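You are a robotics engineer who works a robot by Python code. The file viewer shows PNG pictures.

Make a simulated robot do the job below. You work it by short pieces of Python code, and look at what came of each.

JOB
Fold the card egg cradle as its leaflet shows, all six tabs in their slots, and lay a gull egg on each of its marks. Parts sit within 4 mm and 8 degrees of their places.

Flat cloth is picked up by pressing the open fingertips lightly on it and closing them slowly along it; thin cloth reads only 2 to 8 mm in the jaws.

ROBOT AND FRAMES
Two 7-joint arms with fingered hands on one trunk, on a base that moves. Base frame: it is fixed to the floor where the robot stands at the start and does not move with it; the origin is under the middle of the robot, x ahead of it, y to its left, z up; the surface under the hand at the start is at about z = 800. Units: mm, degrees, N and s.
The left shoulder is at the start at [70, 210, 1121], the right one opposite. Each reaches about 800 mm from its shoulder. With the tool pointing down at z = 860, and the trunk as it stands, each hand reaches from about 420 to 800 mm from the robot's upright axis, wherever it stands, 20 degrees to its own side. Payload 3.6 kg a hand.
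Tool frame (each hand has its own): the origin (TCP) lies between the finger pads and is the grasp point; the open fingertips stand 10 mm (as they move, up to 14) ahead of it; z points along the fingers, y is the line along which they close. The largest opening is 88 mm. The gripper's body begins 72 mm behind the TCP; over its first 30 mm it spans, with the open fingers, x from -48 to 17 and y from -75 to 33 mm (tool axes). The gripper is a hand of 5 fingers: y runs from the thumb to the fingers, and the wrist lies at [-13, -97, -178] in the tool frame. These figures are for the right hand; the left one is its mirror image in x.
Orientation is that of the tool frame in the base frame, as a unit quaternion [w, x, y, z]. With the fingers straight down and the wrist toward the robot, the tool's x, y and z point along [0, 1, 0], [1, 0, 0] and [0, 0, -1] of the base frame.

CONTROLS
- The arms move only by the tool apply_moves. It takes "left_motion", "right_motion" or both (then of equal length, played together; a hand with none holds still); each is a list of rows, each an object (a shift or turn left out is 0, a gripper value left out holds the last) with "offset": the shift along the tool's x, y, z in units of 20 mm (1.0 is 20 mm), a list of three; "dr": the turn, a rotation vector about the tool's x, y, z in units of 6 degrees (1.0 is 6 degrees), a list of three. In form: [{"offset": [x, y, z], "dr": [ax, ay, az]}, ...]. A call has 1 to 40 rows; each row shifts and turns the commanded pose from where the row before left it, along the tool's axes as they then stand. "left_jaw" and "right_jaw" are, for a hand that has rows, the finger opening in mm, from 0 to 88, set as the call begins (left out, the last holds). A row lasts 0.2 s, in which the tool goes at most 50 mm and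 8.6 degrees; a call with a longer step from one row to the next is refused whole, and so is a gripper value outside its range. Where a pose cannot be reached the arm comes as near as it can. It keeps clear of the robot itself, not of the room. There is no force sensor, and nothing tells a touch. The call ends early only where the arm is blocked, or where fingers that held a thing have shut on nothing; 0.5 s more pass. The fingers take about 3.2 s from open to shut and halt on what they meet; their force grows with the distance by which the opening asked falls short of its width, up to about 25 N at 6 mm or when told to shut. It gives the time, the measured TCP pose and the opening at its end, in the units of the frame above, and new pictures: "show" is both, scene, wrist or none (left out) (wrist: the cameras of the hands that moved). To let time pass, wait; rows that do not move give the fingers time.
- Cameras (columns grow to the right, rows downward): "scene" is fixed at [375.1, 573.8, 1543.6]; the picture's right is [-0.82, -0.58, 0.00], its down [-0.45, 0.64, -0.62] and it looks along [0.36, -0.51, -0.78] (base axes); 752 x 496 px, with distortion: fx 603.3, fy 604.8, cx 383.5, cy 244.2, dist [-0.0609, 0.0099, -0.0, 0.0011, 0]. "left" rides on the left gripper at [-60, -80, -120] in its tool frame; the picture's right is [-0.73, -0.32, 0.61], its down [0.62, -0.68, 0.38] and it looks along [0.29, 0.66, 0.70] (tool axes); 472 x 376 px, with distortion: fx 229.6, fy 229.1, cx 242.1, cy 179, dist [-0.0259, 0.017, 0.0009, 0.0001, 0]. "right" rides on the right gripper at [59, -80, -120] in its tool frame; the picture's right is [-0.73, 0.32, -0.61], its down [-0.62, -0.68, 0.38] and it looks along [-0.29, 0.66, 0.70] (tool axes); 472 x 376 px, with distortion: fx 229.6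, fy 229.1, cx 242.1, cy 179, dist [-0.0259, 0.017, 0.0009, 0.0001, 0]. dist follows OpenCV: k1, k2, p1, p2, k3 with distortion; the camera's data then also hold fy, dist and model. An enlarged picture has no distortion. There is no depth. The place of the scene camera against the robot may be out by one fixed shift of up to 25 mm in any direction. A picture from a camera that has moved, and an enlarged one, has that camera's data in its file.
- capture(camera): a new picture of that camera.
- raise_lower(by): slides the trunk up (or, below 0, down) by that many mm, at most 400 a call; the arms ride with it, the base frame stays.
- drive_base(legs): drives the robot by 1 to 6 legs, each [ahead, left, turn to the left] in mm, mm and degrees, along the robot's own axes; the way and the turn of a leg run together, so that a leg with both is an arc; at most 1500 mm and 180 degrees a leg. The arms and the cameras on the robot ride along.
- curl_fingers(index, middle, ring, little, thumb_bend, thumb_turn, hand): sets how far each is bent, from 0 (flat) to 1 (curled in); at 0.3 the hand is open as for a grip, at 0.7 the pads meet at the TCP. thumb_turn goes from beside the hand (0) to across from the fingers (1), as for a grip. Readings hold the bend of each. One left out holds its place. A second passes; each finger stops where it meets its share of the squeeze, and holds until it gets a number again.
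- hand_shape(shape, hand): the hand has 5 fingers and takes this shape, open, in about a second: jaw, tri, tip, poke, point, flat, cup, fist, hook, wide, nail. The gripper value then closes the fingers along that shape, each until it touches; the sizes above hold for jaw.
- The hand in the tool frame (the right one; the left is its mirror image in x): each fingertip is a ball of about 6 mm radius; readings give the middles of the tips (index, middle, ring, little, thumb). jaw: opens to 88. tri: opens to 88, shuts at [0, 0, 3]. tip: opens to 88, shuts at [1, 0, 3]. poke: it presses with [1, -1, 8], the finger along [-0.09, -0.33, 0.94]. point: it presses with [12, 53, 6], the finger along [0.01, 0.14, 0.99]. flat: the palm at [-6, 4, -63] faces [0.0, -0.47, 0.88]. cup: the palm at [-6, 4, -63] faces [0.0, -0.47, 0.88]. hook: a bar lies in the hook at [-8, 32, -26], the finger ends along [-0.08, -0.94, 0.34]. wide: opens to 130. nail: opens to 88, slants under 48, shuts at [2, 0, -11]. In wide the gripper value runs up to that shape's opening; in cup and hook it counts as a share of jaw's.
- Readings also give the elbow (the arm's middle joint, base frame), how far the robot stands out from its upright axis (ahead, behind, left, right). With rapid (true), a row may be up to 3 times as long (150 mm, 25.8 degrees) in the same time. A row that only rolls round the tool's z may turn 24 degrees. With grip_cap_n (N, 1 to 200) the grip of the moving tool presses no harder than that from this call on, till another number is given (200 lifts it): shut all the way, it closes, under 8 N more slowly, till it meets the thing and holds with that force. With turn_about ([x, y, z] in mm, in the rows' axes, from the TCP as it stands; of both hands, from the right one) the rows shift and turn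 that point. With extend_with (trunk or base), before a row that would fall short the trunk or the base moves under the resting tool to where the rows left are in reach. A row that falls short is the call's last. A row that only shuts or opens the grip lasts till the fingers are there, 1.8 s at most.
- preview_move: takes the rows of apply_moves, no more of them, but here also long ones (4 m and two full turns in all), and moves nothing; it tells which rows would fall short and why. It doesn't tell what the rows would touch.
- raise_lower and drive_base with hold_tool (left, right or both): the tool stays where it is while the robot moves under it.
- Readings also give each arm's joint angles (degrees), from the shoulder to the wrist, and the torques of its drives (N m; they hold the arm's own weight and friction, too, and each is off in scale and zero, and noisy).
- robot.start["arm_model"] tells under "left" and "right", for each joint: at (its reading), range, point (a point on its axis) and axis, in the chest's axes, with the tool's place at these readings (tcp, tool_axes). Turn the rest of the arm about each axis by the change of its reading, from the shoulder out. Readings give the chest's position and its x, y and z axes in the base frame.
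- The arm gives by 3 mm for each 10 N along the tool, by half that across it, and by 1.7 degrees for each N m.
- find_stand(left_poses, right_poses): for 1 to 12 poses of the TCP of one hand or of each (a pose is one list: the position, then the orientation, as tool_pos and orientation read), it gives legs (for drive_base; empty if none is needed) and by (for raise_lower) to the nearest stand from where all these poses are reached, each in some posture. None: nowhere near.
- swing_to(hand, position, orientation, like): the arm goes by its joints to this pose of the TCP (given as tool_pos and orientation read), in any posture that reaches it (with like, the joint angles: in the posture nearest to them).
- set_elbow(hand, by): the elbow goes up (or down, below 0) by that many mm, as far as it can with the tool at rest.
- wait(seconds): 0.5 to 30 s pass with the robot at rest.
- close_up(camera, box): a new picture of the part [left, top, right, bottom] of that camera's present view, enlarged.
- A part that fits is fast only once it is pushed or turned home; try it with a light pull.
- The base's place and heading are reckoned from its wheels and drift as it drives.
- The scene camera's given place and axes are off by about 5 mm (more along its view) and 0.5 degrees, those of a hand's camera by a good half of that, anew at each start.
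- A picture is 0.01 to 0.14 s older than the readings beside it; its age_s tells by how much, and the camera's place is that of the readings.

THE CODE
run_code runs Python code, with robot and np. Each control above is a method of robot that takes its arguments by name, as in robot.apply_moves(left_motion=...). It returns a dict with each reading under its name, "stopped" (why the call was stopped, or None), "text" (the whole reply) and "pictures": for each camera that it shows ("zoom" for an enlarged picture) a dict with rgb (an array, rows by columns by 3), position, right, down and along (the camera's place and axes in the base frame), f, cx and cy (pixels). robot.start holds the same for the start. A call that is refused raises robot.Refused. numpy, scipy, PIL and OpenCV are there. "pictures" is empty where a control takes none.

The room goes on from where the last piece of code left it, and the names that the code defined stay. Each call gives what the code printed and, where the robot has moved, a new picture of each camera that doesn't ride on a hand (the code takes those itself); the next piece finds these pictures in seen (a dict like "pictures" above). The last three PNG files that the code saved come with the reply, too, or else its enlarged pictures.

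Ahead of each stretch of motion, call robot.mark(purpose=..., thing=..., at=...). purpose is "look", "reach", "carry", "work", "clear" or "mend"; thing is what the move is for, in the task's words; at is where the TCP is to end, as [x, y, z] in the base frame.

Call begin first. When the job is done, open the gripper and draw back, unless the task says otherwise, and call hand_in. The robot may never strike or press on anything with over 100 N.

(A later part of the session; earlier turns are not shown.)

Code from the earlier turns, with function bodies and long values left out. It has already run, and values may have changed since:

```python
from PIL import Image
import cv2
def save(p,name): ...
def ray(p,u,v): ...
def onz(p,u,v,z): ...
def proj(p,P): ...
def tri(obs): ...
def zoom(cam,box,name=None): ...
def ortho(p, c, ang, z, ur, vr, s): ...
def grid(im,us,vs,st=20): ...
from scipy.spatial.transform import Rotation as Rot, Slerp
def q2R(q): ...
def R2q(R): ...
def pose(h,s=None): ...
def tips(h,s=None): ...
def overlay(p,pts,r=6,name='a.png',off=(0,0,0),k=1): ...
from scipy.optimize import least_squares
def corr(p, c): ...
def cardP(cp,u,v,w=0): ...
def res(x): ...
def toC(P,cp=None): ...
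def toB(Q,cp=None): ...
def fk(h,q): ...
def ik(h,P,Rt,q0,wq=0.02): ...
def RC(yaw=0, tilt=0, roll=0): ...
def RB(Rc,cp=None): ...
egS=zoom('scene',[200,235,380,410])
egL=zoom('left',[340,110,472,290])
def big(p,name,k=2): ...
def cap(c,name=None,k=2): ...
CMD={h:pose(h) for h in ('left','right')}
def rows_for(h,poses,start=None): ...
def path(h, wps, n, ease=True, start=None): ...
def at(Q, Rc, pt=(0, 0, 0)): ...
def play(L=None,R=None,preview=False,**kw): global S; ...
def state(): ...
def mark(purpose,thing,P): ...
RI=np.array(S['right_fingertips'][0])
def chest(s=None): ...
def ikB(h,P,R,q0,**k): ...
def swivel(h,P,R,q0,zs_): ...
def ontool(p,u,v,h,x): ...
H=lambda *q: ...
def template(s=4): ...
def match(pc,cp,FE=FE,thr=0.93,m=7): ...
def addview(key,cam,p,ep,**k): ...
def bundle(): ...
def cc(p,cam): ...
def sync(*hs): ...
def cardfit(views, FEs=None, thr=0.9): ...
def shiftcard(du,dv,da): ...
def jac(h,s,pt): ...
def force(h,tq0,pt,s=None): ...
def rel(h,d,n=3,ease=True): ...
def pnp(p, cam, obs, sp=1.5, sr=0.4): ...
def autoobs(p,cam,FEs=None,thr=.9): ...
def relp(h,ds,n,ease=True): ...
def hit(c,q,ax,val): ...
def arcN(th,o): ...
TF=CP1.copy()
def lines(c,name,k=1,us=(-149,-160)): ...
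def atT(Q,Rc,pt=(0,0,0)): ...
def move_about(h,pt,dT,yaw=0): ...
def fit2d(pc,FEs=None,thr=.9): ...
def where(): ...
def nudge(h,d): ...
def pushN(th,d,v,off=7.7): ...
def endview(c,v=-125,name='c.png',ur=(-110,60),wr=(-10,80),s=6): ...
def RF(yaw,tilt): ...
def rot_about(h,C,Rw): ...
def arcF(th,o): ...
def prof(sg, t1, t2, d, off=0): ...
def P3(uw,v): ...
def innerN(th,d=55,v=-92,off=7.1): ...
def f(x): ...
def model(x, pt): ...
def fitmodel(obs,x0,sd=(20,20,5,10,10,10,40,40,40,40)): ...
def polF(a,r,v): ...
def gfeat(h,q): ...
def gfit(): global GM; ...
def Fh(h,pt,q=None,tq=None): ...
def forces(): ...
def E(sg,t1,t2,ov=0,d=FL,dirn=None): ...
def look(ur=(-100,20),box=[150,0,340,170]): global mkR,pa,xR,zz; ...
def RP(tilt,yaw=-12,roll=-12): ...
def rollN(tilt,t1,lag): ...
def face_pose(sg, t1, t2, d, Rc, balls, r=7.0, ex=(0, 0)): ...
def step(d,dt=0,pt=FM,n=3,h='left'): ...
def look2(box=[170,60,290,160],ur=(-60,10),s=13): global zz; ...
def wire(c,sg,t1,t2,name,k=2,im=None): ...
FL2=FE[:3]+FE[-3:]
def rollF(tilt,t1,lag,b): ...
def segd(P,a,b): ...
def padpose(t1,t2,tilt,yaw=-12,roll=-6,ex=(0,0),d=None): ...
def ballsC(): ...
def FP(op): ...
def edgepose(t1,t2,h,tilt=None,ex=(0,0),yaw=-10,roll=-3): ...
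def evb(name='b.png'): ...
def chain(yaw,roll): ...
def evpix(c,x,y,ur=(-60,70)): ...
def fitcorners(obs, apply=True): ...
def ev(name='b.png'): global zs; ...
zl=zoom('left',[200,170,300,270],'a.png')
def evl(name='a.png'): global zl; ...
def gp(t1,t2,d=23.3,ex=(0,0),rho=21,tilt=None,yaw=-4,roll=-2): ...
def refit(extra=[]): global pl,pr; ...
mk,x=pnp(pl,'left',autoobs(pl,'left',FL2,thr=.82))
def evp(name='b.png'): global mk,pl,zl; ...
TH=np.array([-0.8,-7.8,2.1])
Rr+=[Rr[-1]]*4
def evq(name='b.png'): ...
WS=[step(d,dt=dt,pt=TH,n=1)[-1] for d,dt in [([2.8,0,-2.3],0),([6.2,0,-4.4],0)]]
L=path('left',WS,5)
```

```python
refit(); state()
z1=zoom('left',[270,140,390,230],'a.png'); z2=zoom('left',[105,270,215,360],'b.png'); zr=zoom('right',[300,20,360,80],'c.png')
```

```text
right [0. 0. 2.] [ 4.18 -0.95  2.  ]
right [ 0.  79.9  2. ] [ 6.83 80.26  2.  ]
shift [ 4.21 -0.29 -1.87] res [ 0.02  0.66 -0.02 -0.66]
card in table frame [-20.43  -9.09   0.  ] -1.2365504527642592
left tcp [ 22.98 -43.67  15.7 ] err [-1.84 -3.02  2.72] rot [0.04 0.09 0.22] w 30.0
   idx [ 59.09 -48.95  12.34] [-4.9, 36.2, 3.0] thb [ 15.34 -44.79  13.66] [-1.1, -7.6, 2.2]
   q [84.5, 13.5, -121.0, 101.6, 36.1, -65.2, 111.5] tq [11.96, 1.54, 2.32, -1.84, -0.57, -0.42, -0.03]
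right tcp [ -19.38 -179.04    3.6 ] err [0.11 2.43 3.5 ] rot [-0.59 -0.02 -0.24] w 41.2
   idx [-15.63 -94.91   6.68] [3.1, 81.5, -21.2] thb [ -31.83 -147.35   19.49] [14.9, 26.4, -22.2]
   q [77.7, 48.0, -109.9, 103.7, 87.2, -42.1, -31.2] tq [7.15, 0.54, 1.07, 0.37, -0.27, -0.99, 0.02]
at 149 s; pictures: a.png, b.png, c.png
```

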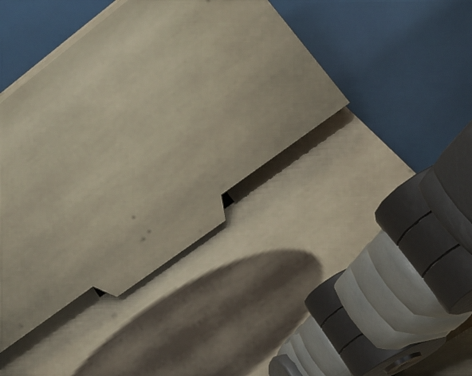

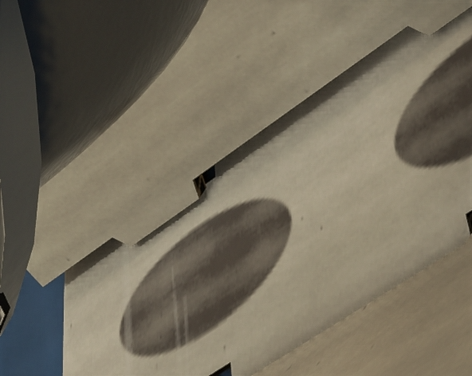

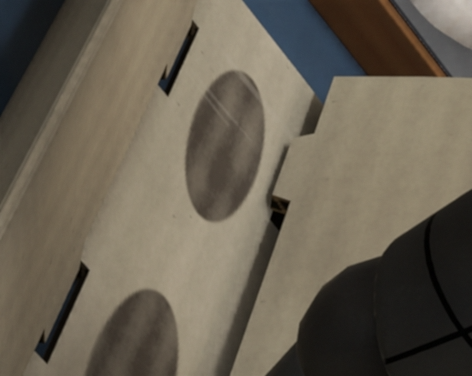

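```python
mark('work','far flap tabs into their slots',CMD['left'][0])
S=robot.curl_fingers(index=0.57,middle=0.57,hand='left'); state(); forces(); print(S['left_bend'],S['left_fingertips'])
z1=zoom('left',[270,100,400,230],'a.png'); z2=zoom('left',[105,270,215,360],'b.png'); zr=zoom('right',[230,20,400,170],'c.png')
```

```text
left tcp [ 24.94 -41.96  14.9 ] err [ 0.12 -1.32  1.92] rot [0.04 0.09 0.22] w 16.6
   idx [ 46.07 -46.81  12.36] [-4.6, 21.2, 2.4] thb [ 14.59 -42.69  12.19] [-0.7, -10.3, 2.9]
   q [84.5, 13.6, -120.9, 101.5, 36.1, -65.0, 111.3] tq [10.27, 0.69, 1.26, 0.23, 0.32, -0.22, -0.13]
right tcp [ -19.61 -179.64    4.3 ] err [-0.11  1.82  4.2 ] rot [-0.7  -0.   -0.25] w 41.6
   idx [-15.85 -95.52   7.54] [3.1, 81.5, -21.2] thb [ -32.05 -147.98   20.26] [14.9, 26.4, -22.2]
   q [77.7, 48.1, -109.9, 103.8, 87.2, -42.1, -31.3] tq [7.81, 1.84, 1.04, 0.98, -0.36, -0.93, -0.08]
F left [-0.19 -1.64  8.82] F right [1.52 2.27 6.82]
[0.56, 0.57, 0.95, 0.96, 0.67, 1.0] [[-4.6, 21.2, 2.4], [9.7, 21.1, 2.8], [21.1, -6.4, -46.9], [30.3, -8.0, -52.0], [-0.7, -10.3, 2.9]]
at 150 s; pictures: scene, a.png, b.png, c.png
```

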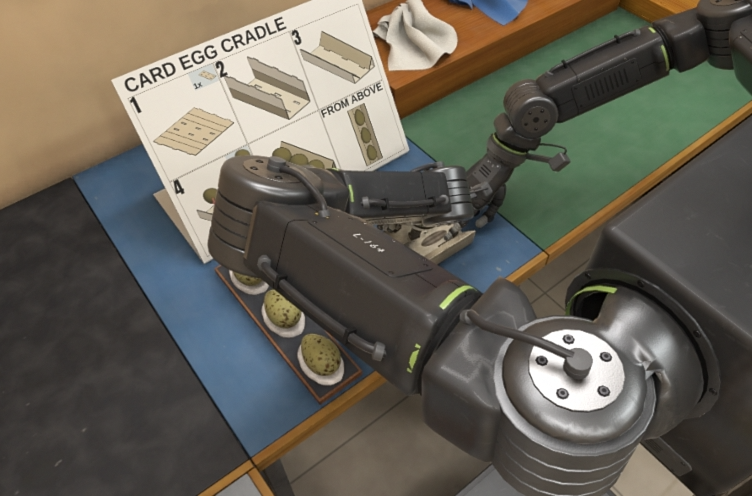

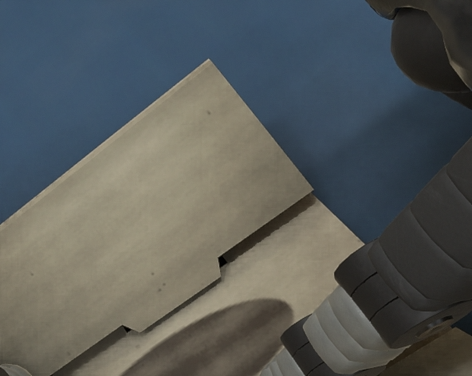

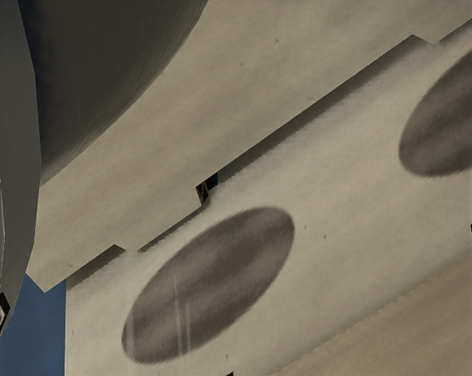

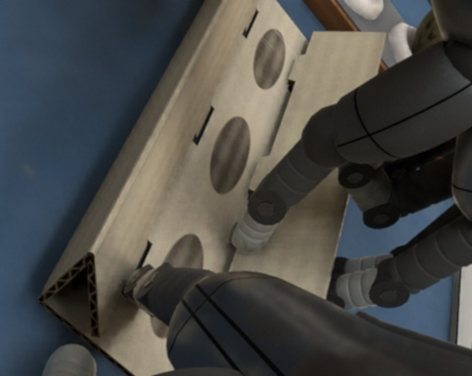

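```python
play(rel('left',[1.5,0,1.3],1))
S=robot.curl_fingers(index=0.62,middle=0.62,hand='left'); state(); forces(); print(S['left_bend'],S['left_fingertips'])
z1=zoom('left',[270,100,400,230],'a.png'); z2=zoom('left',[105,270,215,360],'b.png'); zr=zoom('right',[230,20,400,170],'c.png')
```

```text
left tcp [ 25.35 -41.61  15.2 ] err [-0.97 -0.97  0.92] rot [ 0.1  -0.01  0.22] w 16.6
   idx [ 45.26 -47.37  12.3 ] [-5.5, 20.0, 2.8] thb [ 14.31 -42.92  13.23] [-1.3, -11.0, 2.2]
   q [84.6, 13.6, -120.9, 101.4, 36.3, -64.9, 111.1] tq [11.65, 1.11, 1.71, 0.01, 0.05, -0.43, -0.05]
right tcp [ -19.61 -179.64    4.3 ] err [-0.11  1.82  4.2 ] rot [-0.7  -0.   -0.25] w 41.6
   idx [-15.85 -95.52   7.54] [3.1, 81.5, -21.2] thb [ -32.05 -147.98   20.26] [14.9, 26.4, -22.2]
   q [77.7, 48.1, -109.9, 103.8, 87.1, -42.1, -31.2] tq [7.52, 1.3, 1.48, 0.6, -0.3, -0.98, -0.01]
left tcp [ 26.17 -41.24  16.7 ] err [-0.15 -0.59  2.42] rot [-0.15 -0.05  0.22] w 16.3
   idx [ 45.17 -46.98  11.6 ] [-5.4, 19.1, 5.1] thb [ 13.94 -42.44  14.4 ] [-1.2, -12.2, 2.5]
   q [84.6, 13.6, -120.8, 101.4, 36.1, -65.0, 111.2] tq [9.15, -0.41, 0.87, 0.8, 0.45, -0.16, -0.06]
right tcp [ -19.61 -179.64    4.3 ] err [-0.11  1.82  4.2 ] rot [-0.7  -0.   -0.25] w 41.6
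   idx [-15.85 -95.52   7.54] [3.1, 81.5, -21.2] thb [ -32.05 -147.98   20.26] [14.9, 26.4, -22.2]
   q [77.7, 48.1, -109.9, 103.8, 87.1, -42.1, -31.2] tq [7.34, 1.34, 1.02, 0.21, -0.31, -0.92, -0.01]
F left [ 0.66 -1.17  9.91] F right [0.82 1.46 8.28]
[0.57, 0.57, 0.95, 0.96, 0.66, 1.0] [[-5.4, 19.1, 5.1], [8.7, 19.0, 4.7], [21.1, -6.4, -46.9], [30.3, -8.0, -52.0], [-1.2, -12.2, 2.5]]
at 151 s; pictures: scene, a.png, b.png, c.png
```

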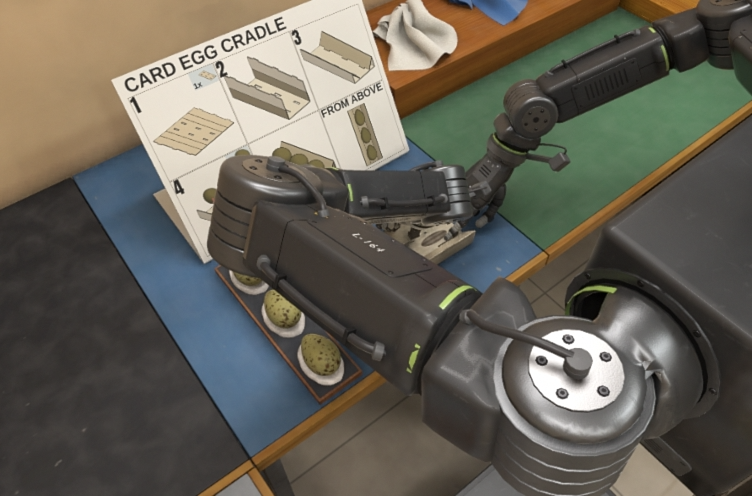

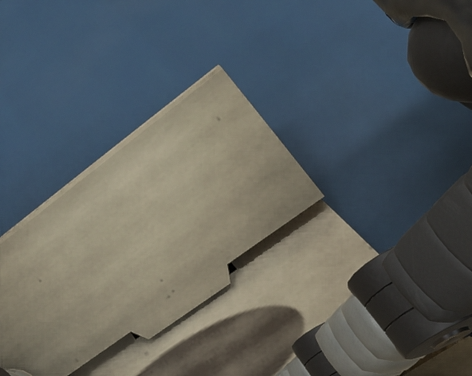

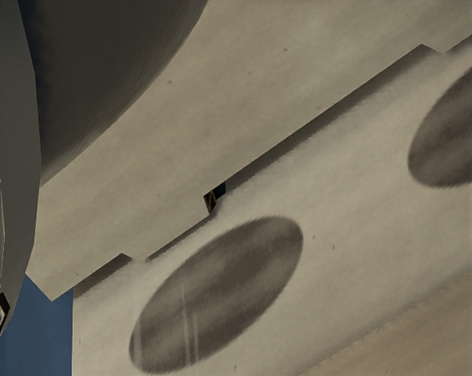

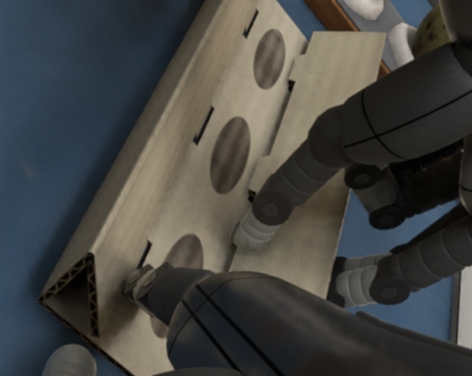

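```python
pl=cap('left'); ob=autoobs(pl,'left',FL2,thr=.6); print(ob)
mk,x=pnp(pl,'left',ob)
c=mk(z1)
for nm,q in [('ridge',(219,65)),('edge',(324,198))]: print(nm,hit(c,q,1,-125),hit(c,q,2,31.8 if nm=='ridge' else 6.7))
print('floor end',hit(c,(370,247),2,2.2))
for q in [(229,283),(150,338)]: print('tip',hit(c,q,2,3.7))
for q in [(229,275),(238,268),(130,338)]: print('slot',hit(c,q,2,2.2))
print('mark',hit(c,(240,313),2,2.2))
za=zoom('left',[315,180,365,220],'a.png'); zb=zoom('right',[305,95,345,127],'b.png'); zs=zoom('scene',[380,200,490,275],'c.png')
```

```text
[((np.float64(0.0), np.float64(-79.93162003321822), 2), array([320.53, 232.01])), ((np.float64(0.0), np.float64(0.0), 2), array([227.43, 292.78])), ((np.float64(0.0), np.float64(79.93162003321822), 2), array([154.28, 340.23]))]
left cam [-0.68 -0.47 -0.89  0.18  0.2  -0.27] card [0.86 0.38 0.05] n 3 max 1.2
ridge [  40.69 -125.     32.42] [  41.21 -125.14   31.8 ]
edge [  15.59 -125.      6.42] [  15.45 -124.95    6.7 ]
floor end [   3.03 -125.02    2.2 ]
tip [ 13.26 -98.83   3.7 ]
tip [ 13.15 -77.34   3.7 ]
slot [ 15.56 -99.92   2.2 ]
slot [  15.72 -102.41    2.2 ]
slot [ 16.73 -73.11   2.2 ]
mark [  6.77 -96.65   2.2 ]
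at 151 s; pictures: a.png, b.png, c.png
```

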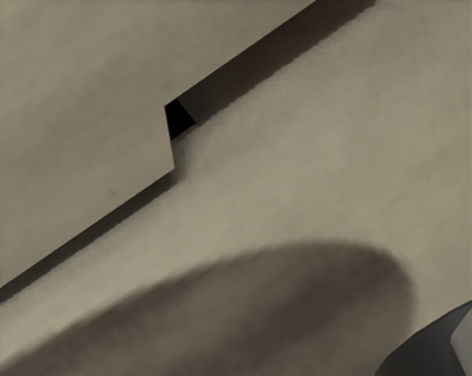

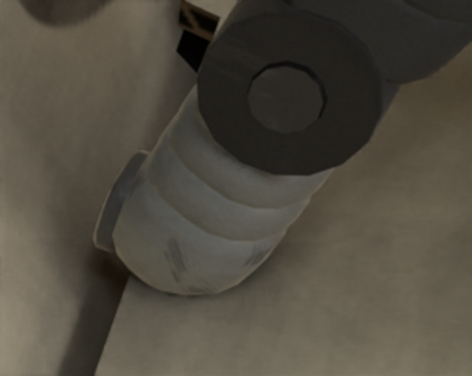

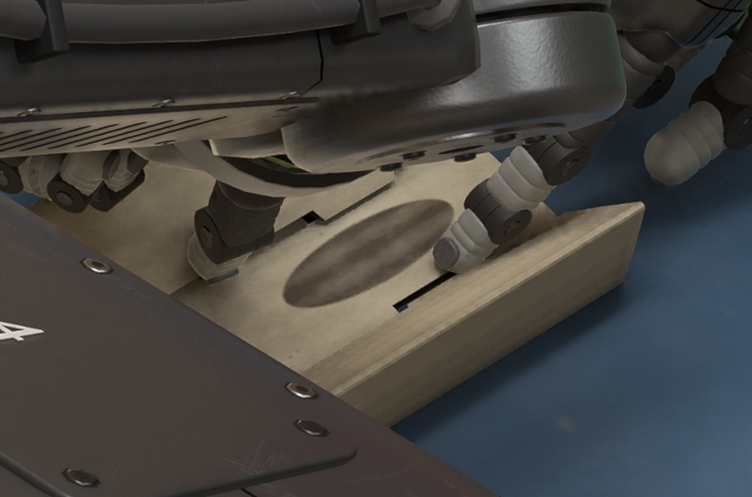

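```python
FW=np.array([1.5,19,5])
L=step([1.2,0,2.0],dt=2,pt=FW,n=3)
play(L); forces(); print(S['left_bend'],S['left_fingertips'])
z1=zoom('left',[270,100,400,230],'a.png'); z2=zoom('left',[105,270,215,360],'b.png'); zr=zoom('right',[230,20,400,170],'c.png')
```

```text
left tcp [ 28.13 -42.06  18.  ] err [ 0.42 -1.41  1.06] rot [-0.15  0.13  0.35] w 16.2
   idx [ 46.93 -47.83  12.22] [-5.4, 19.1, 5.1] thb [ 15.82 -43.23  16.12] [-1.2, -12.2, 2.5]
   q [85.0, 13.8, -120.3, 100.5, 39.1, -63.8, 108.9] tq [12.18, -0.53, 2.82, 0.4, 0.09, -0.11, -0.07]
right tcp [ -19.38 -179.67    4.2 ] err [0.11 1.79 4.1 ] rot [-0.7  -0.   -0.25] w 41.6
   idx [-16.66 -95.88   6.51] [4.1, 81.3, -20.2] thb [ -31.83 -148.01   20.16] [14.9, 26.4, -22.2]
   q [77.7, 48.1, -109.9, 103.9, 87.1, -42.1, -31.2] tq [7.93, 1.71, 0.99, 0.5, -0.43, -0.99, 0.01]
F left [ 0.72 -0.85  4.29] F right [0.86 2.36 7.53]
[0.57, 0.58, 0.95, 0.96, 0.66, 1.0] [[-5.4, 19.1, 5.1], [9.2, 18.1, 4.9], [21.1, -6.4, -46.9], [30.3, -8.0, -52.0], [-1.2, -12.2, 2.5]]
at 152 s; pictures: scene, a.png, b.png, c.png
```

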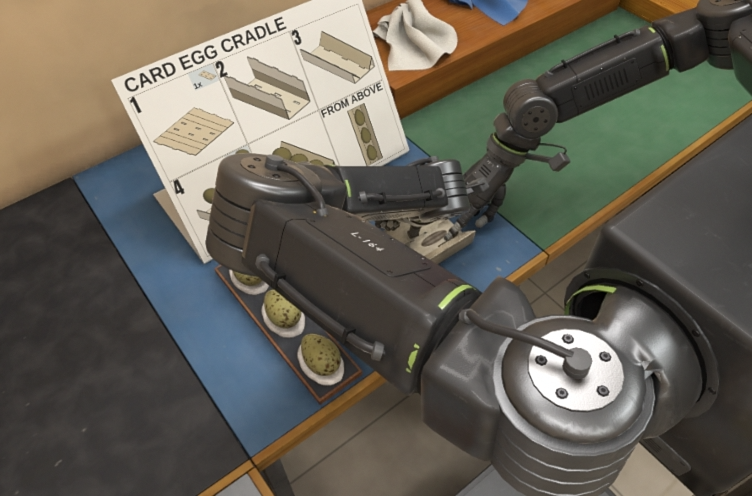

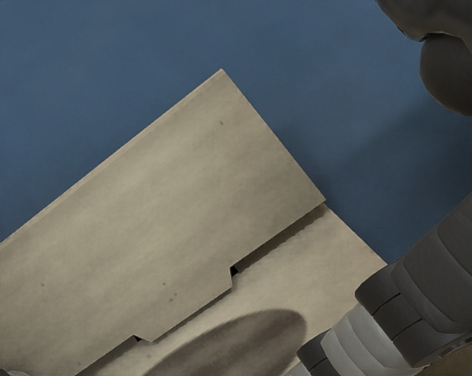

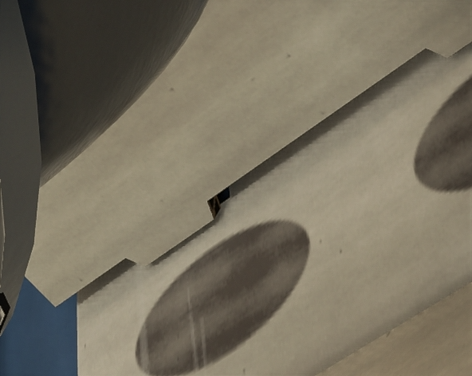

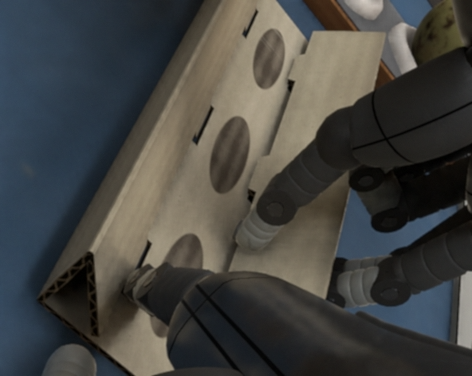

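```python
TH=np.array([-1.2,-12.2,2.5])
L=step([4.5,0,-0.8],dt=4,pt=TH,n=4)
play(L); forces(); print(S['left_bend'],S['left_fingertips'])
z1=zoom('left',[270,100,400,230],'a.png'); z2=zoom('left',[105,270,215,360],'b.png'); zr=zoom('right',[230,20,400,170],'c.png')
```

```text
left tcp [ 32.02 -42.35  16.3 ] err [-0.29 -1.7   1.03] rot [-0.23 -0.    0.21] w 13.1
   idx [ 47.61 -47.4   11.27] [-4.8, 16.1, 3.4] thb [ 19.61 -43.56  15.27] [-1.2, -12.2, 2.5]
   q [85.1, 13.6, -119.2, 97.3, 45.2, -61.1, 104.1] tq [13.4, 0.65, 2.68, 0.3, -0.32, -0.3, -0.04]
right tcp [ -19.48 -179.7     4.3 ] err [0.02 1.76 4.2 ] rot [-0.7  -0.   -0.25] w 41.6
   idx [-15.89 -96.43   6.91] [3.2, 80.8, -20.4] thb [ -31.92 -148.04   20.26] [14.9, 26.4, -22.2]
   q [77.7, 48.1, -109.9, 103.9, 87.1, -42.1, -31.2] tq [7.56, 0.96, 1.24, 0.57, -0.3, -0.97, 0.01]
F left [-0.59 -1.56  3.3 ] F right [1.18 1.53 7.7 ]
[0.6, 0.6, 0.95, 0.96, 0.66, 1.0] [[-4.8, 16.1, 3.4], [9.0, 17.1, 4.7], [21.1, -6.4, -46.9], [30.3, -8.0, -52.0], [-1.2, -12.2, 2.5]]
at 154 s; pictures: scene, a.png, b.png, c.png
```

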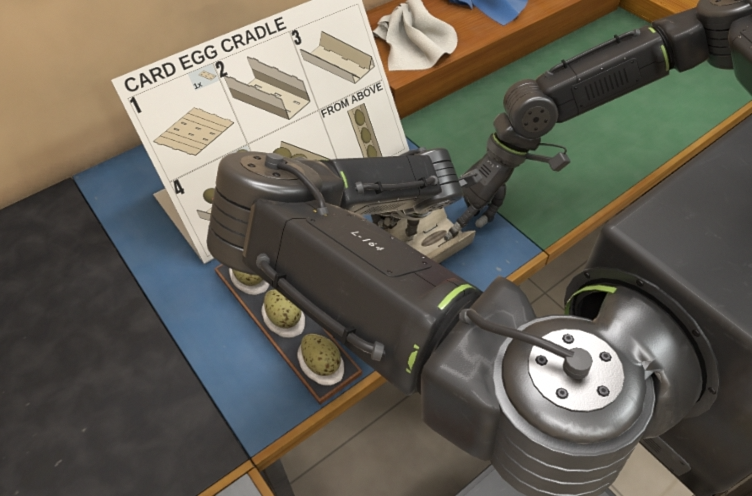

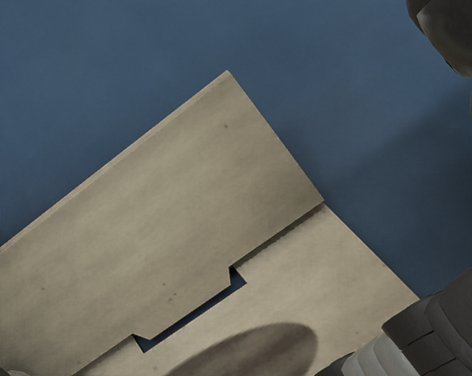

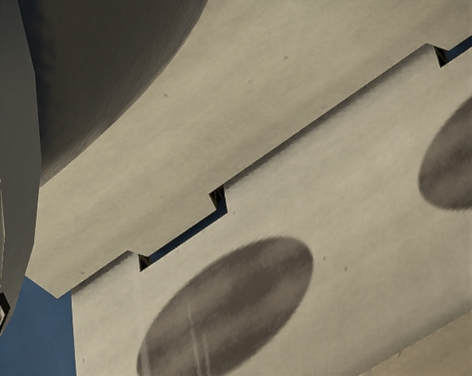

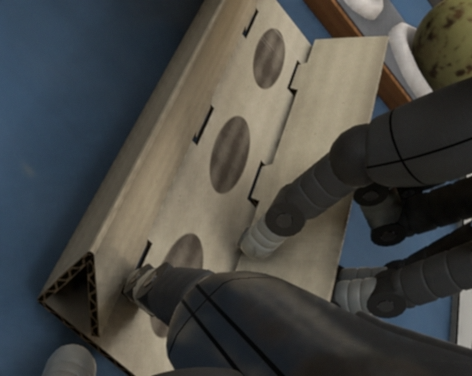

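```python
L=step([0,0,-3.2],dt=-1,pt=TH,n=3)
mark('work','far flap tabs into their slots',L[-1][0])
play(L); forces(); print(S['left_bend'],S['left_fingertips'])
z1=zoom('left',[270,100,400,230],'a.png'); z2=zoom('left',[105,270,215,360],'b.png'); zr=zoom('right',[290,20,370,100],'c.png')
```

```text
left tcp [ 31.2  -41.46  14.7 ] err [-1.09 -0.82  2.41] rot [0.03 0.03 0.09] w 13.0
   idx [ 45.33 -46.42   8.61] [-4.7, 14.7, 4.8] thb [ 18.81 -42.69  13.51] [-1.2, -12.2, 2.5]
   q [84.8, 13.6, -119.4, 97.5, 43.9, -61.5, 104.8] tq [9.98, 0.02, 1.41, 0.73, 0.42, -0.13, -0.1]
right tcp [ -19.51 -179.61    4.3 ] err [-0.01  1.86  4.2 ] rot [-0.7  -0.   -0.25] w 41.6
   idx [-15.92 -96.33   6.91] [3.2, 80.8, -20.4] thb [ -31.95 -147.95   20.26] [14.9, 26.4, -22.2]
   q [77.7, 48.1, -109.9, 103.8, 87.1, -42.1, -31.2] tq [7.65, 1.63, 1.21, 0.8, -0.23, -0.9, -0.05]
F left [ 1.39 -1.13  8.54] F right [1.58 1.98 6.66]
[0.6, 0.6, 0.95, 0.96, 0.66, 1.0] [[-4.7, 14.7, 4.8], [9.4, 15.3, 4.6], [21.1, -6.4, -46.9], [30.3, -8.0, -52.0], [-1.2, -12.2, 2.5]]
at 155 s; pictures: scene, a.png, b.png, c.png
```

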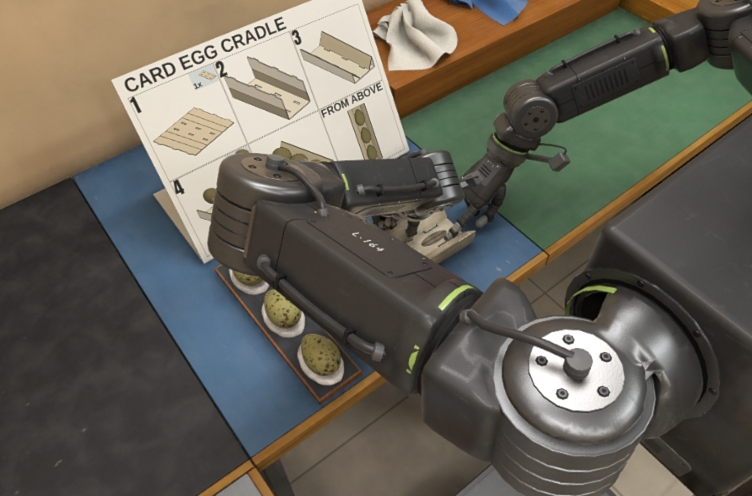

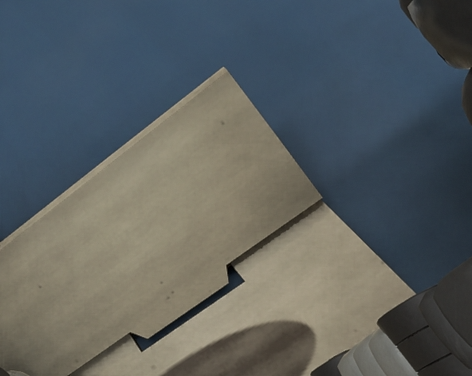

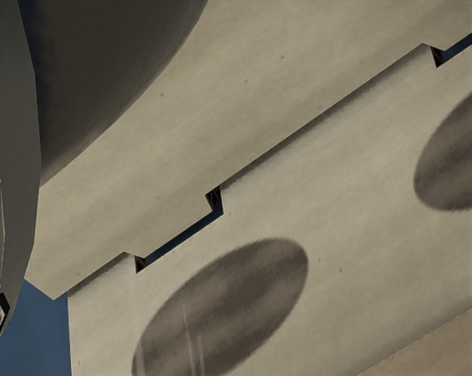

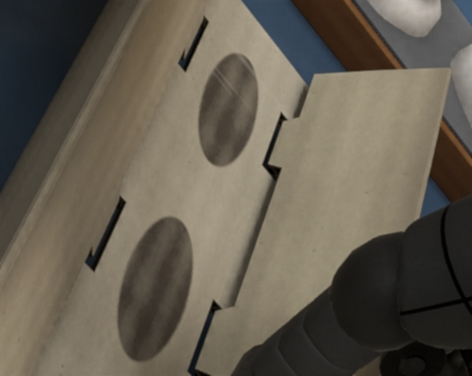

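```python
L=step([-2.5,0,5.0],dt=0,pt=TH,n=3)
mark('clear','far flap of the egg cradle',L[-1][0])
play(L,left_jaw=24); forces(); print(S['left_bend'],S['left_fingertips'],S['left_shape'])
z1=zoom('left',[270,100,400,230],'a.png'); pl=cap('left','b.png'); zr=zoom('right',[230,20,400,170],'c.png')
```

```text
left tcp [ 30.38 -42.47  17.  ] err [ 0.58 -1.83 -0.29] rot [-0.38  0.02  0.26] w 25.4
   idx [ 48.25 -49.99  11.16] [-7.2, 18.4, 4.4] thb [ 11.83 -43.42  16.4 ] [-1.0, -18.4, 2.4]
   q [84.9, 13.9, -119.2, 98.6, 43.2, -62.0, 105.5] tq [14.16, -0.29, 4.48, 0.64, -0.45, -0.05, 0.07]
right tcp [ -19.26 -179.74    4.3 ] err [0.24 1.73 4.2 ] rot [-0.7  -0.   -0.25] w 41.6
   idx [-16.87 -96.3    8.12] [4.4, 80.6, -21.6] thb [ -31.7  -148.08   20.26] [14.9, 26.4, -22.2]
   q [77.7, 48.2, -109.9, 104.0, 87.1, -42.1, -31.2] tq [8.25, 0.69, 1.44, 0.7, -0.32, -0.92, -0.04]
F left [ 0.06 -0.14 -0.25] F right [1.22 1.8  6.8 ]
[0.57, 0.58, 0.95, 0.96, 0.58, 1.0] [[-7.2, 18.4, 4.4], [8.2, 18.6, 4.7], [21.1, -6.4, -46.9], [30.3, -8.0, -52.0], [-1.0, -18.4, 2.4]] tri
at 156 s; pictures: scene, a.png, b.png, c.png
```

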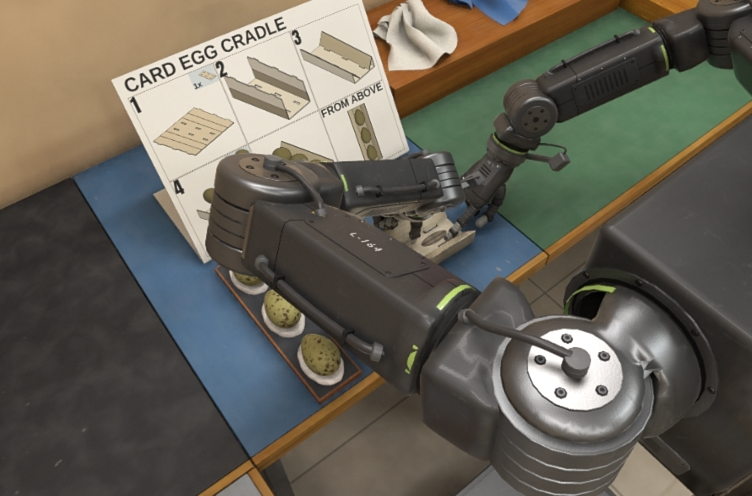

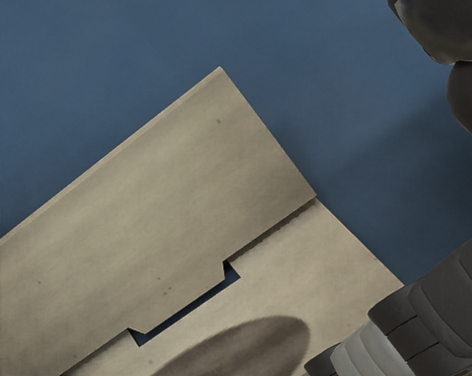

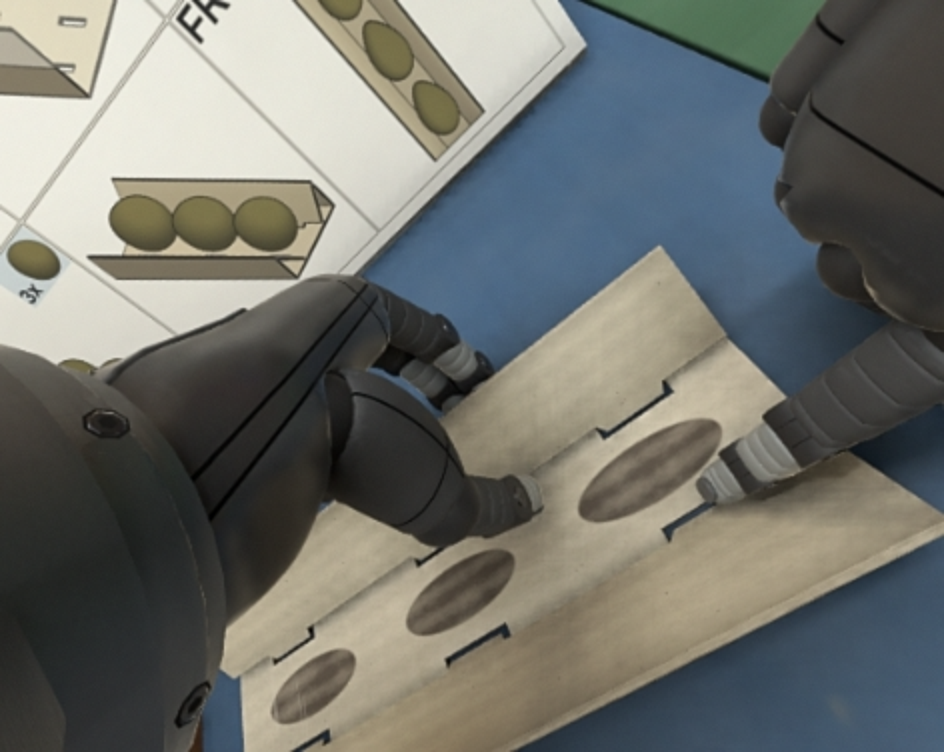

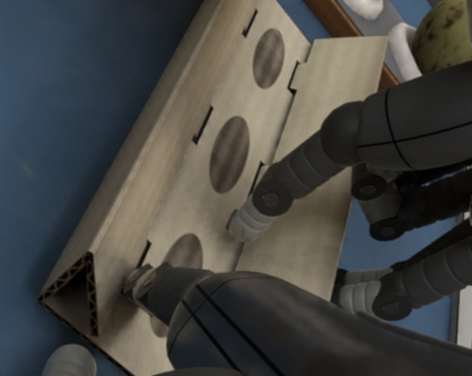

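```python
save(egS,'a.png'); big(egL,'b.png',2); z=zoom('left',[20,0,270,150],'c.png'); print(egS['rgb'].shape,egL['rgb'].shape,egS['f'],egL['f']); print(toC(cc(egL,'left')['position'],TF))
```

```text
(497, 752, 3) (376, 472, 3) 1700.0 474.6
[-113.2   262.94  438.02]
at 156 s; pictures: a.png, b.png, c.png
```

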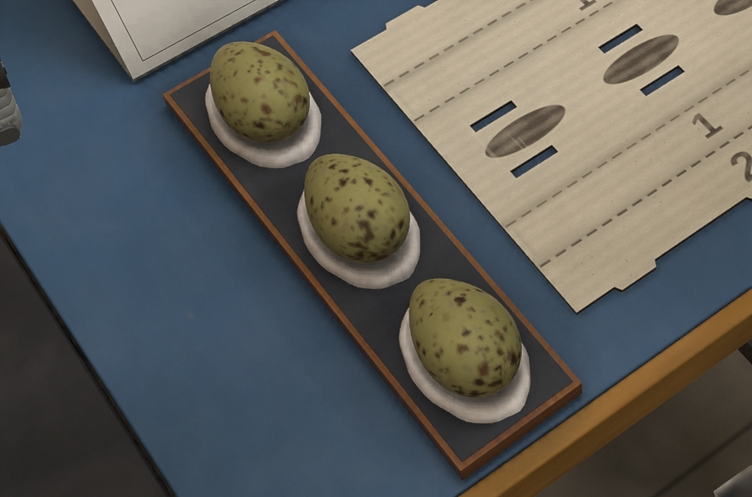

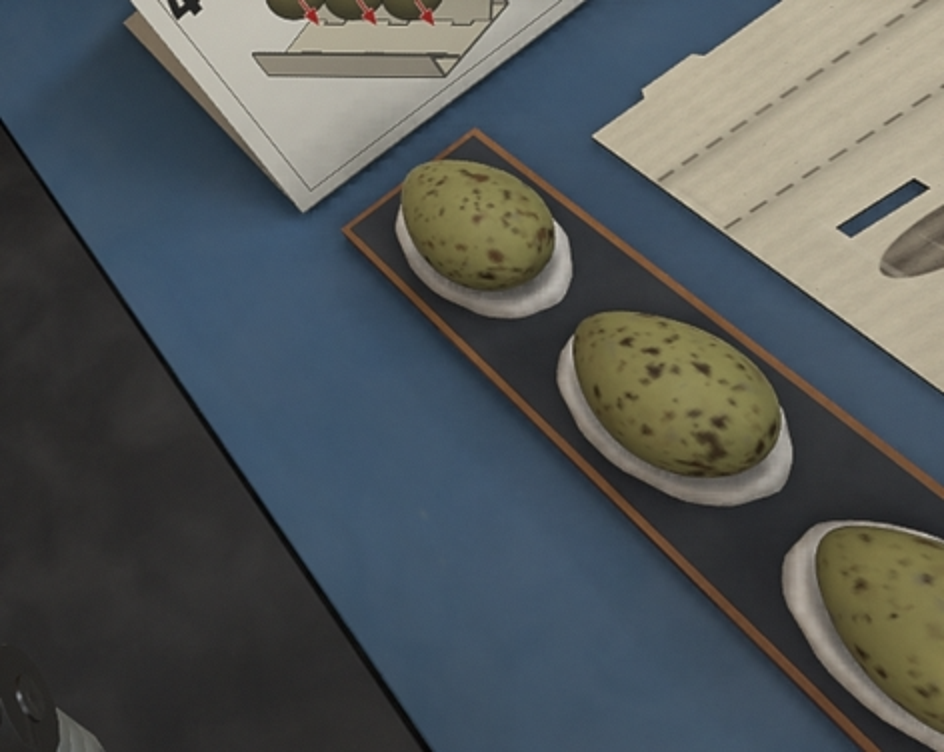

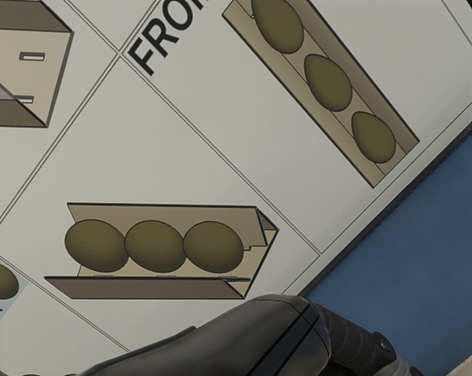

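```python
za=zoom('left',[35,65,170,135],'a.png'); zb=zoom('left',[120,0,250,90],'b.png'); zc=zoom('scene',[235,85,415,205],'c.png')
```

```text
at 156 s; pictures: a.png, b.png, c.png
```

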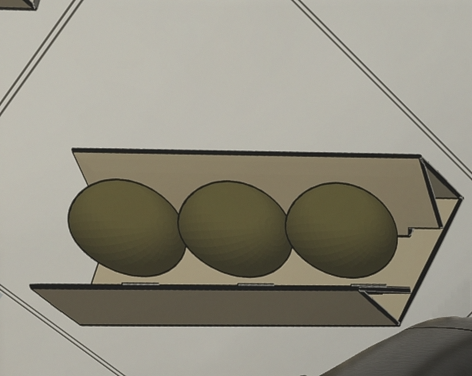

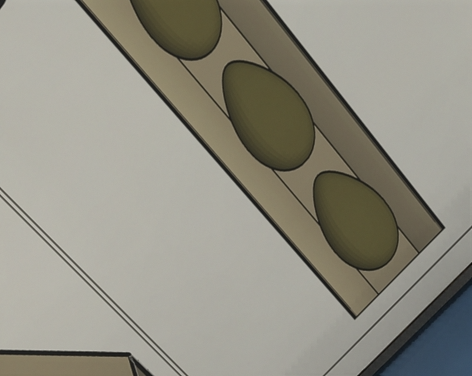

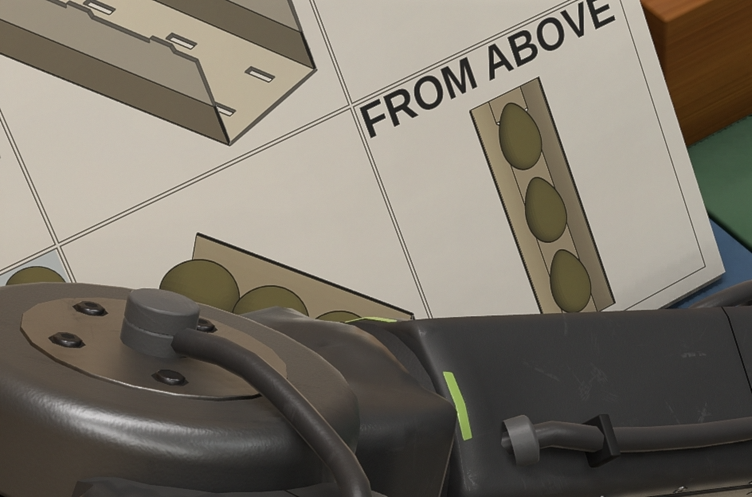

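```python
def eggpts(sh,nt=50,na=48):
    L_,B_,a,b=sh; t=np.cos(np.linspace(0,np.pi,nt)); r=np.sqrt(1-t*t)*(1-a*t+b*t*t); r=r/r.max()*B_/2
    ph=np.linspace(0,2*np.pi,na,endpoint=False)
    return np.stack([np.repeat(t*L_/2,na),np.outer(r,np.cos(ph)).ravel(),np.outer(r,np.sin(ph)).ravel()],-1)
def eggB(e,sh,cp=None):
    cp=TF if cp is None else cp
    R=Rot.from_euler('ZY',[e[3],-e[4]],degrees=True).as_matrix(); return toB(eggpts(sh)@R.T+e[:3],cp)
DIRS=np.stack([np.cos(np.linspace(0,2*np.pi,48,endpoint=False)),np.sin(np.linspace(0,2*np.pi,48,endpoint=False))],-1)
def eggmask(p):
    im=cv2.resize(np.ascontiguousarray(p['rgb']),None,fx=2,fy=2,interpolation=cv2.INTER_LINEAR).astype(float); r,g,b=im[...,0],im[...,1],im[...,2]
    m=((g-b)>0.30*g)&(g>0.82*r)&(g<1.15*r)&(g>24)
    m=cv2.morphologyEx(m.astype(np.uint8),cv2.MORPH_OPEN,np.ones((5,5),np.uint8)); return m
def hullat(p,q):
    m=eggmask(p); n,lab=cv2.connectedComponents(m); x,y=int(2*q[0]),int(2*q[1]); w=lab[max(0,y-20):y+20,max(0,x-20):x+20]; w=w[w>0]
    ys,xs=np.nonzero(lab==np.bincount(w).argmax()); h=cv2.convexHull(np.stack([xs,ys],-1).astype(np.float32))[:,0]; return (h+.5)/2-.5
def supp(h,shape):
    d=h@DIRS.T; i=d.argmax(0); ok=(h[i,0]>1)&(h[i,1]>1)&(h[i,0]<shape[1]-2)&(h[i,1]<shape[0]-2); return d.max(0)+.25,ok
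def drawegg(c,PB,im=None,k=2,col=(255,0,0)):
    if im is None: im=cv2.resize(np.ascontiguousarray(c['rgb']),None,fx=k,fy=k,interpolation=cv2.INTER_CUBIC)
    h=cv2.convexHull(((proj(c,PB)+.5)*k-.5).astype(np.float32)); cv2.polylines(im,[np.round(h*16).astype(np.int32)],True,col,1,cv2.LINE_AA,4); return im
cS,cL=cc(egS,'scene'),cc(egL,'left')
EO=[(0,cS,(259,92)),(1,cS,(357,207)),(2,cS,(465,337)),(0,cL,(238,112)),(1,cL,(338,197)),(2,cL,(445,300))]
EO=[(i,c,supp(hullat(c,q),c['rgb'].shape)) for i,c,q in EO]
def fiteggs(EO,E0,sh0,cp=None,fixsh=False):
    n=len(E0)
    def f(x):
        E_=x[:5*n].reshape(n,5); sh=x[5*n:]; r=[]
        for i,c,(s,ok) in EO:
            PB=eggB(E_[i],sh,cp); Z=(PB.mean(0)-c['position'])@c['along']
            r+=list((((proj(c,PB)@DIRS.T).max(0)-s)*Z/c['f']/.4)[ok])
        r+=list((sh-sh0)/(np.array([.01,.01,1e-4,1e-4]) if fixsh else np.array([20,20,.3,.1])))+list(E_[:,4]/10)
        return np.array(r)
    s=least_squares(f,np.r_[np.ravel(E0),sh0],loss='soft_l1',diff_step=None,x_scale=np.r_[np.ones(5*n),1,1,.02,.02])
    print('rms',np.sqrt((s.fun**2).mean())*.4); return s.x[:5*n].reshape(n,5),s.x[5*n:]
EG,SH=fiteggs(EO,[[97,187,32,0,0],[0,185,32,0,0],[-97,183,32,0,0]],np.array([68,48,.2,0.])); print(EG,SH)
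for c,nm in ((cS,'a.png'),(cL,'b.png')):
    im=None
    for e in EG: im=drawegg(c,eggB(e,SH),im)
    Image.fromarray(im).save(nm)
```

```text
rms 0.40031481742162217
[[ 90.54 188.12  34.74   1.46  -1.82]
 [ -3.43 186.53  34.92   2.43   0.33]
 [-95.87 184.27  31.54   1.77   3.36]] [66.4  45.86  0.19 -0.07]
at 156 s; pictures: a.png, b.png
```

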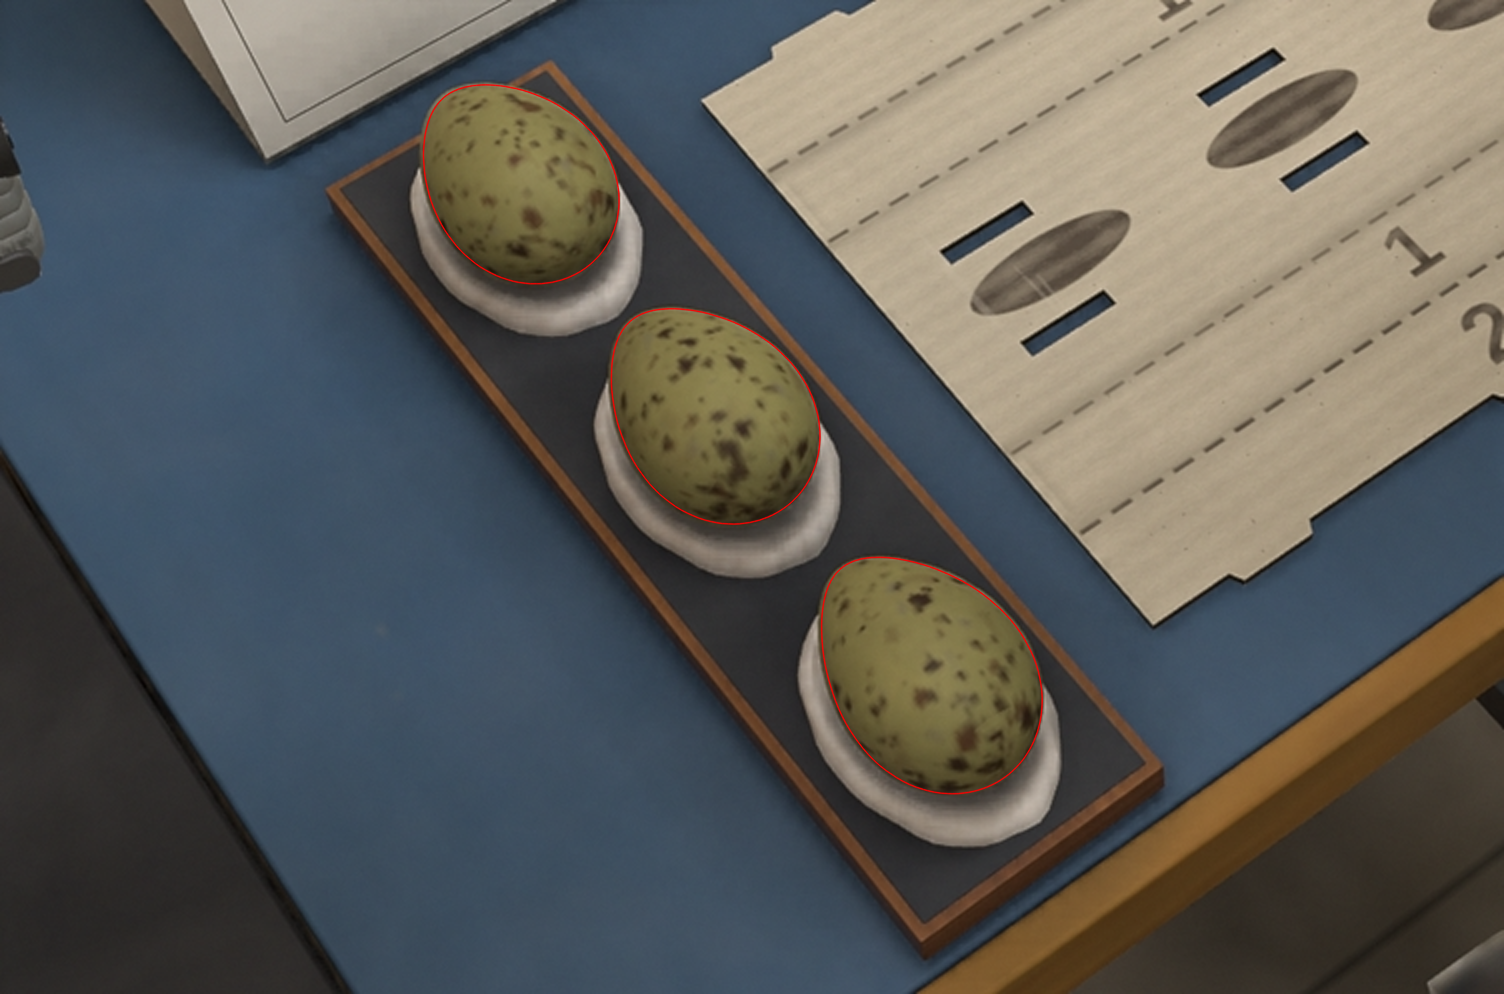

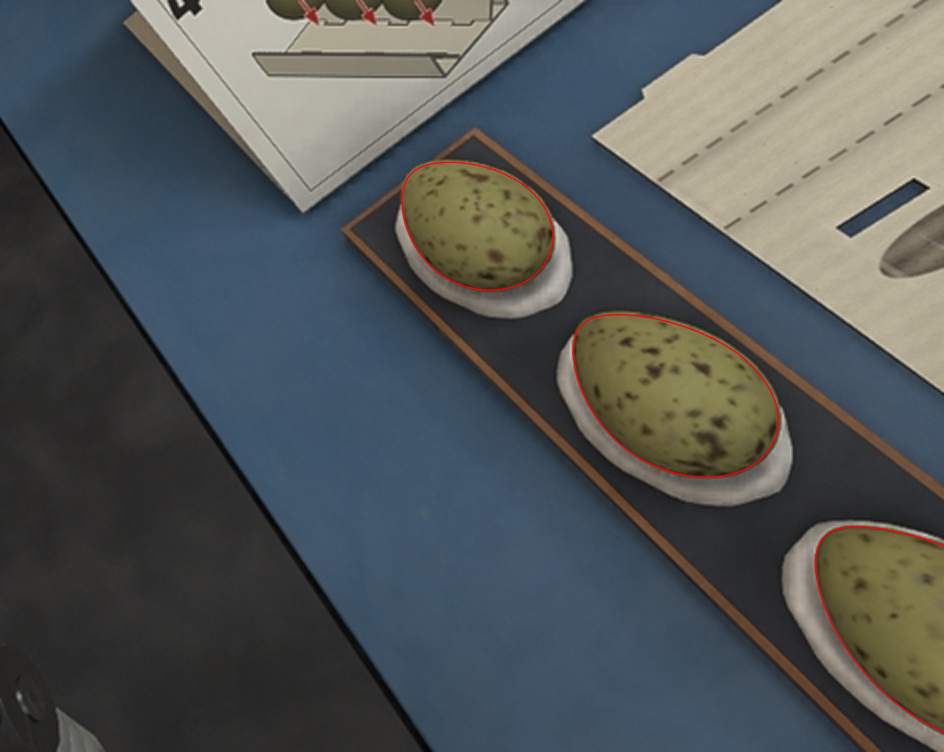

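```python
EG=np.array([[91,188.1,33.5,1.4,0],[-2.8,186.3,33.5,1.4,0],[-96.4,184.4,33.5,1.4,0]])
GP=np.array([0,0,3.5])
def pickpose(e,dz=0,roll=0,tilt=0):
    a=np.radians(e[3]); return atT([e[0]-4.5*np.cos(a),e[1]-4.5*np.sin(a),e[2]+3.5+dz],RC(e[3]-90,tilt,roll),GP)
def placepose(v,dz=0,roll=0,tilt=0): return at([0,v-4.5,25.2+3.5+dz],RC(0,tilt,roll),GP)
for order in ([2,1,0],):
    P=[]
    for i,v in zip(order,(-80,0,80)):
        P+=[pickpose(EG[i],70),pickpose(EG[i]),pickpose(EG[i],70),placepose(v,60),placepose(v),placepose(v,60)]
    print(robot.preview_move(left_motion=rows_for('left',P))['text'])
p,R=CMD['right']
RPK=at([-25,-215,95],RC(80,-8,0),RI)
print(toC(RPK[0]),robot.preview_move(right_motion=rows_for('right',[RPK]))['text'])
c=dict(cc(cap('right'),'right')); p,R=pose('right'); M=RPK[1]@R.T
c['position']=RPK[0]+M@(c['position']-p)
for k in('right','down','along'): c[k]=M@c[k]
print(toC(c['position']),proj(c,toB([[0,-80,25],[0,0,25],[0,110,48],[-44,-125,0],[44,-125,0]])))
```

```text
every row is in reach
left fingertips at the last pose, as now bent (base frame): [[706.0, 152.0, 887.0], [711.0, 166.0, 887.0], [691.0, 186.0, 938.0], [693.0, 195.0, 943.0], [672.0, 170.0, 889.0]]
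[ -27.78 -291.22   65.6 ] every row is in reach
right fingertips at the last pose, as now bent (base frame): [[583.0, -103.0, 897.0], [551.0, -187.0, 913.0], [561.0, -196.0, 917.0], [570.0, -201.0, 921.0], [547.0, -146.0, 891.0]]
[ -99.2  -376.19  173.31] [[249.27 114.8 ]
 [253.22  89.98]
 [265.1   56.68]
 [208.55 124.37]
 [257.71 160.58]]
at 156 s; pictures: scene
```

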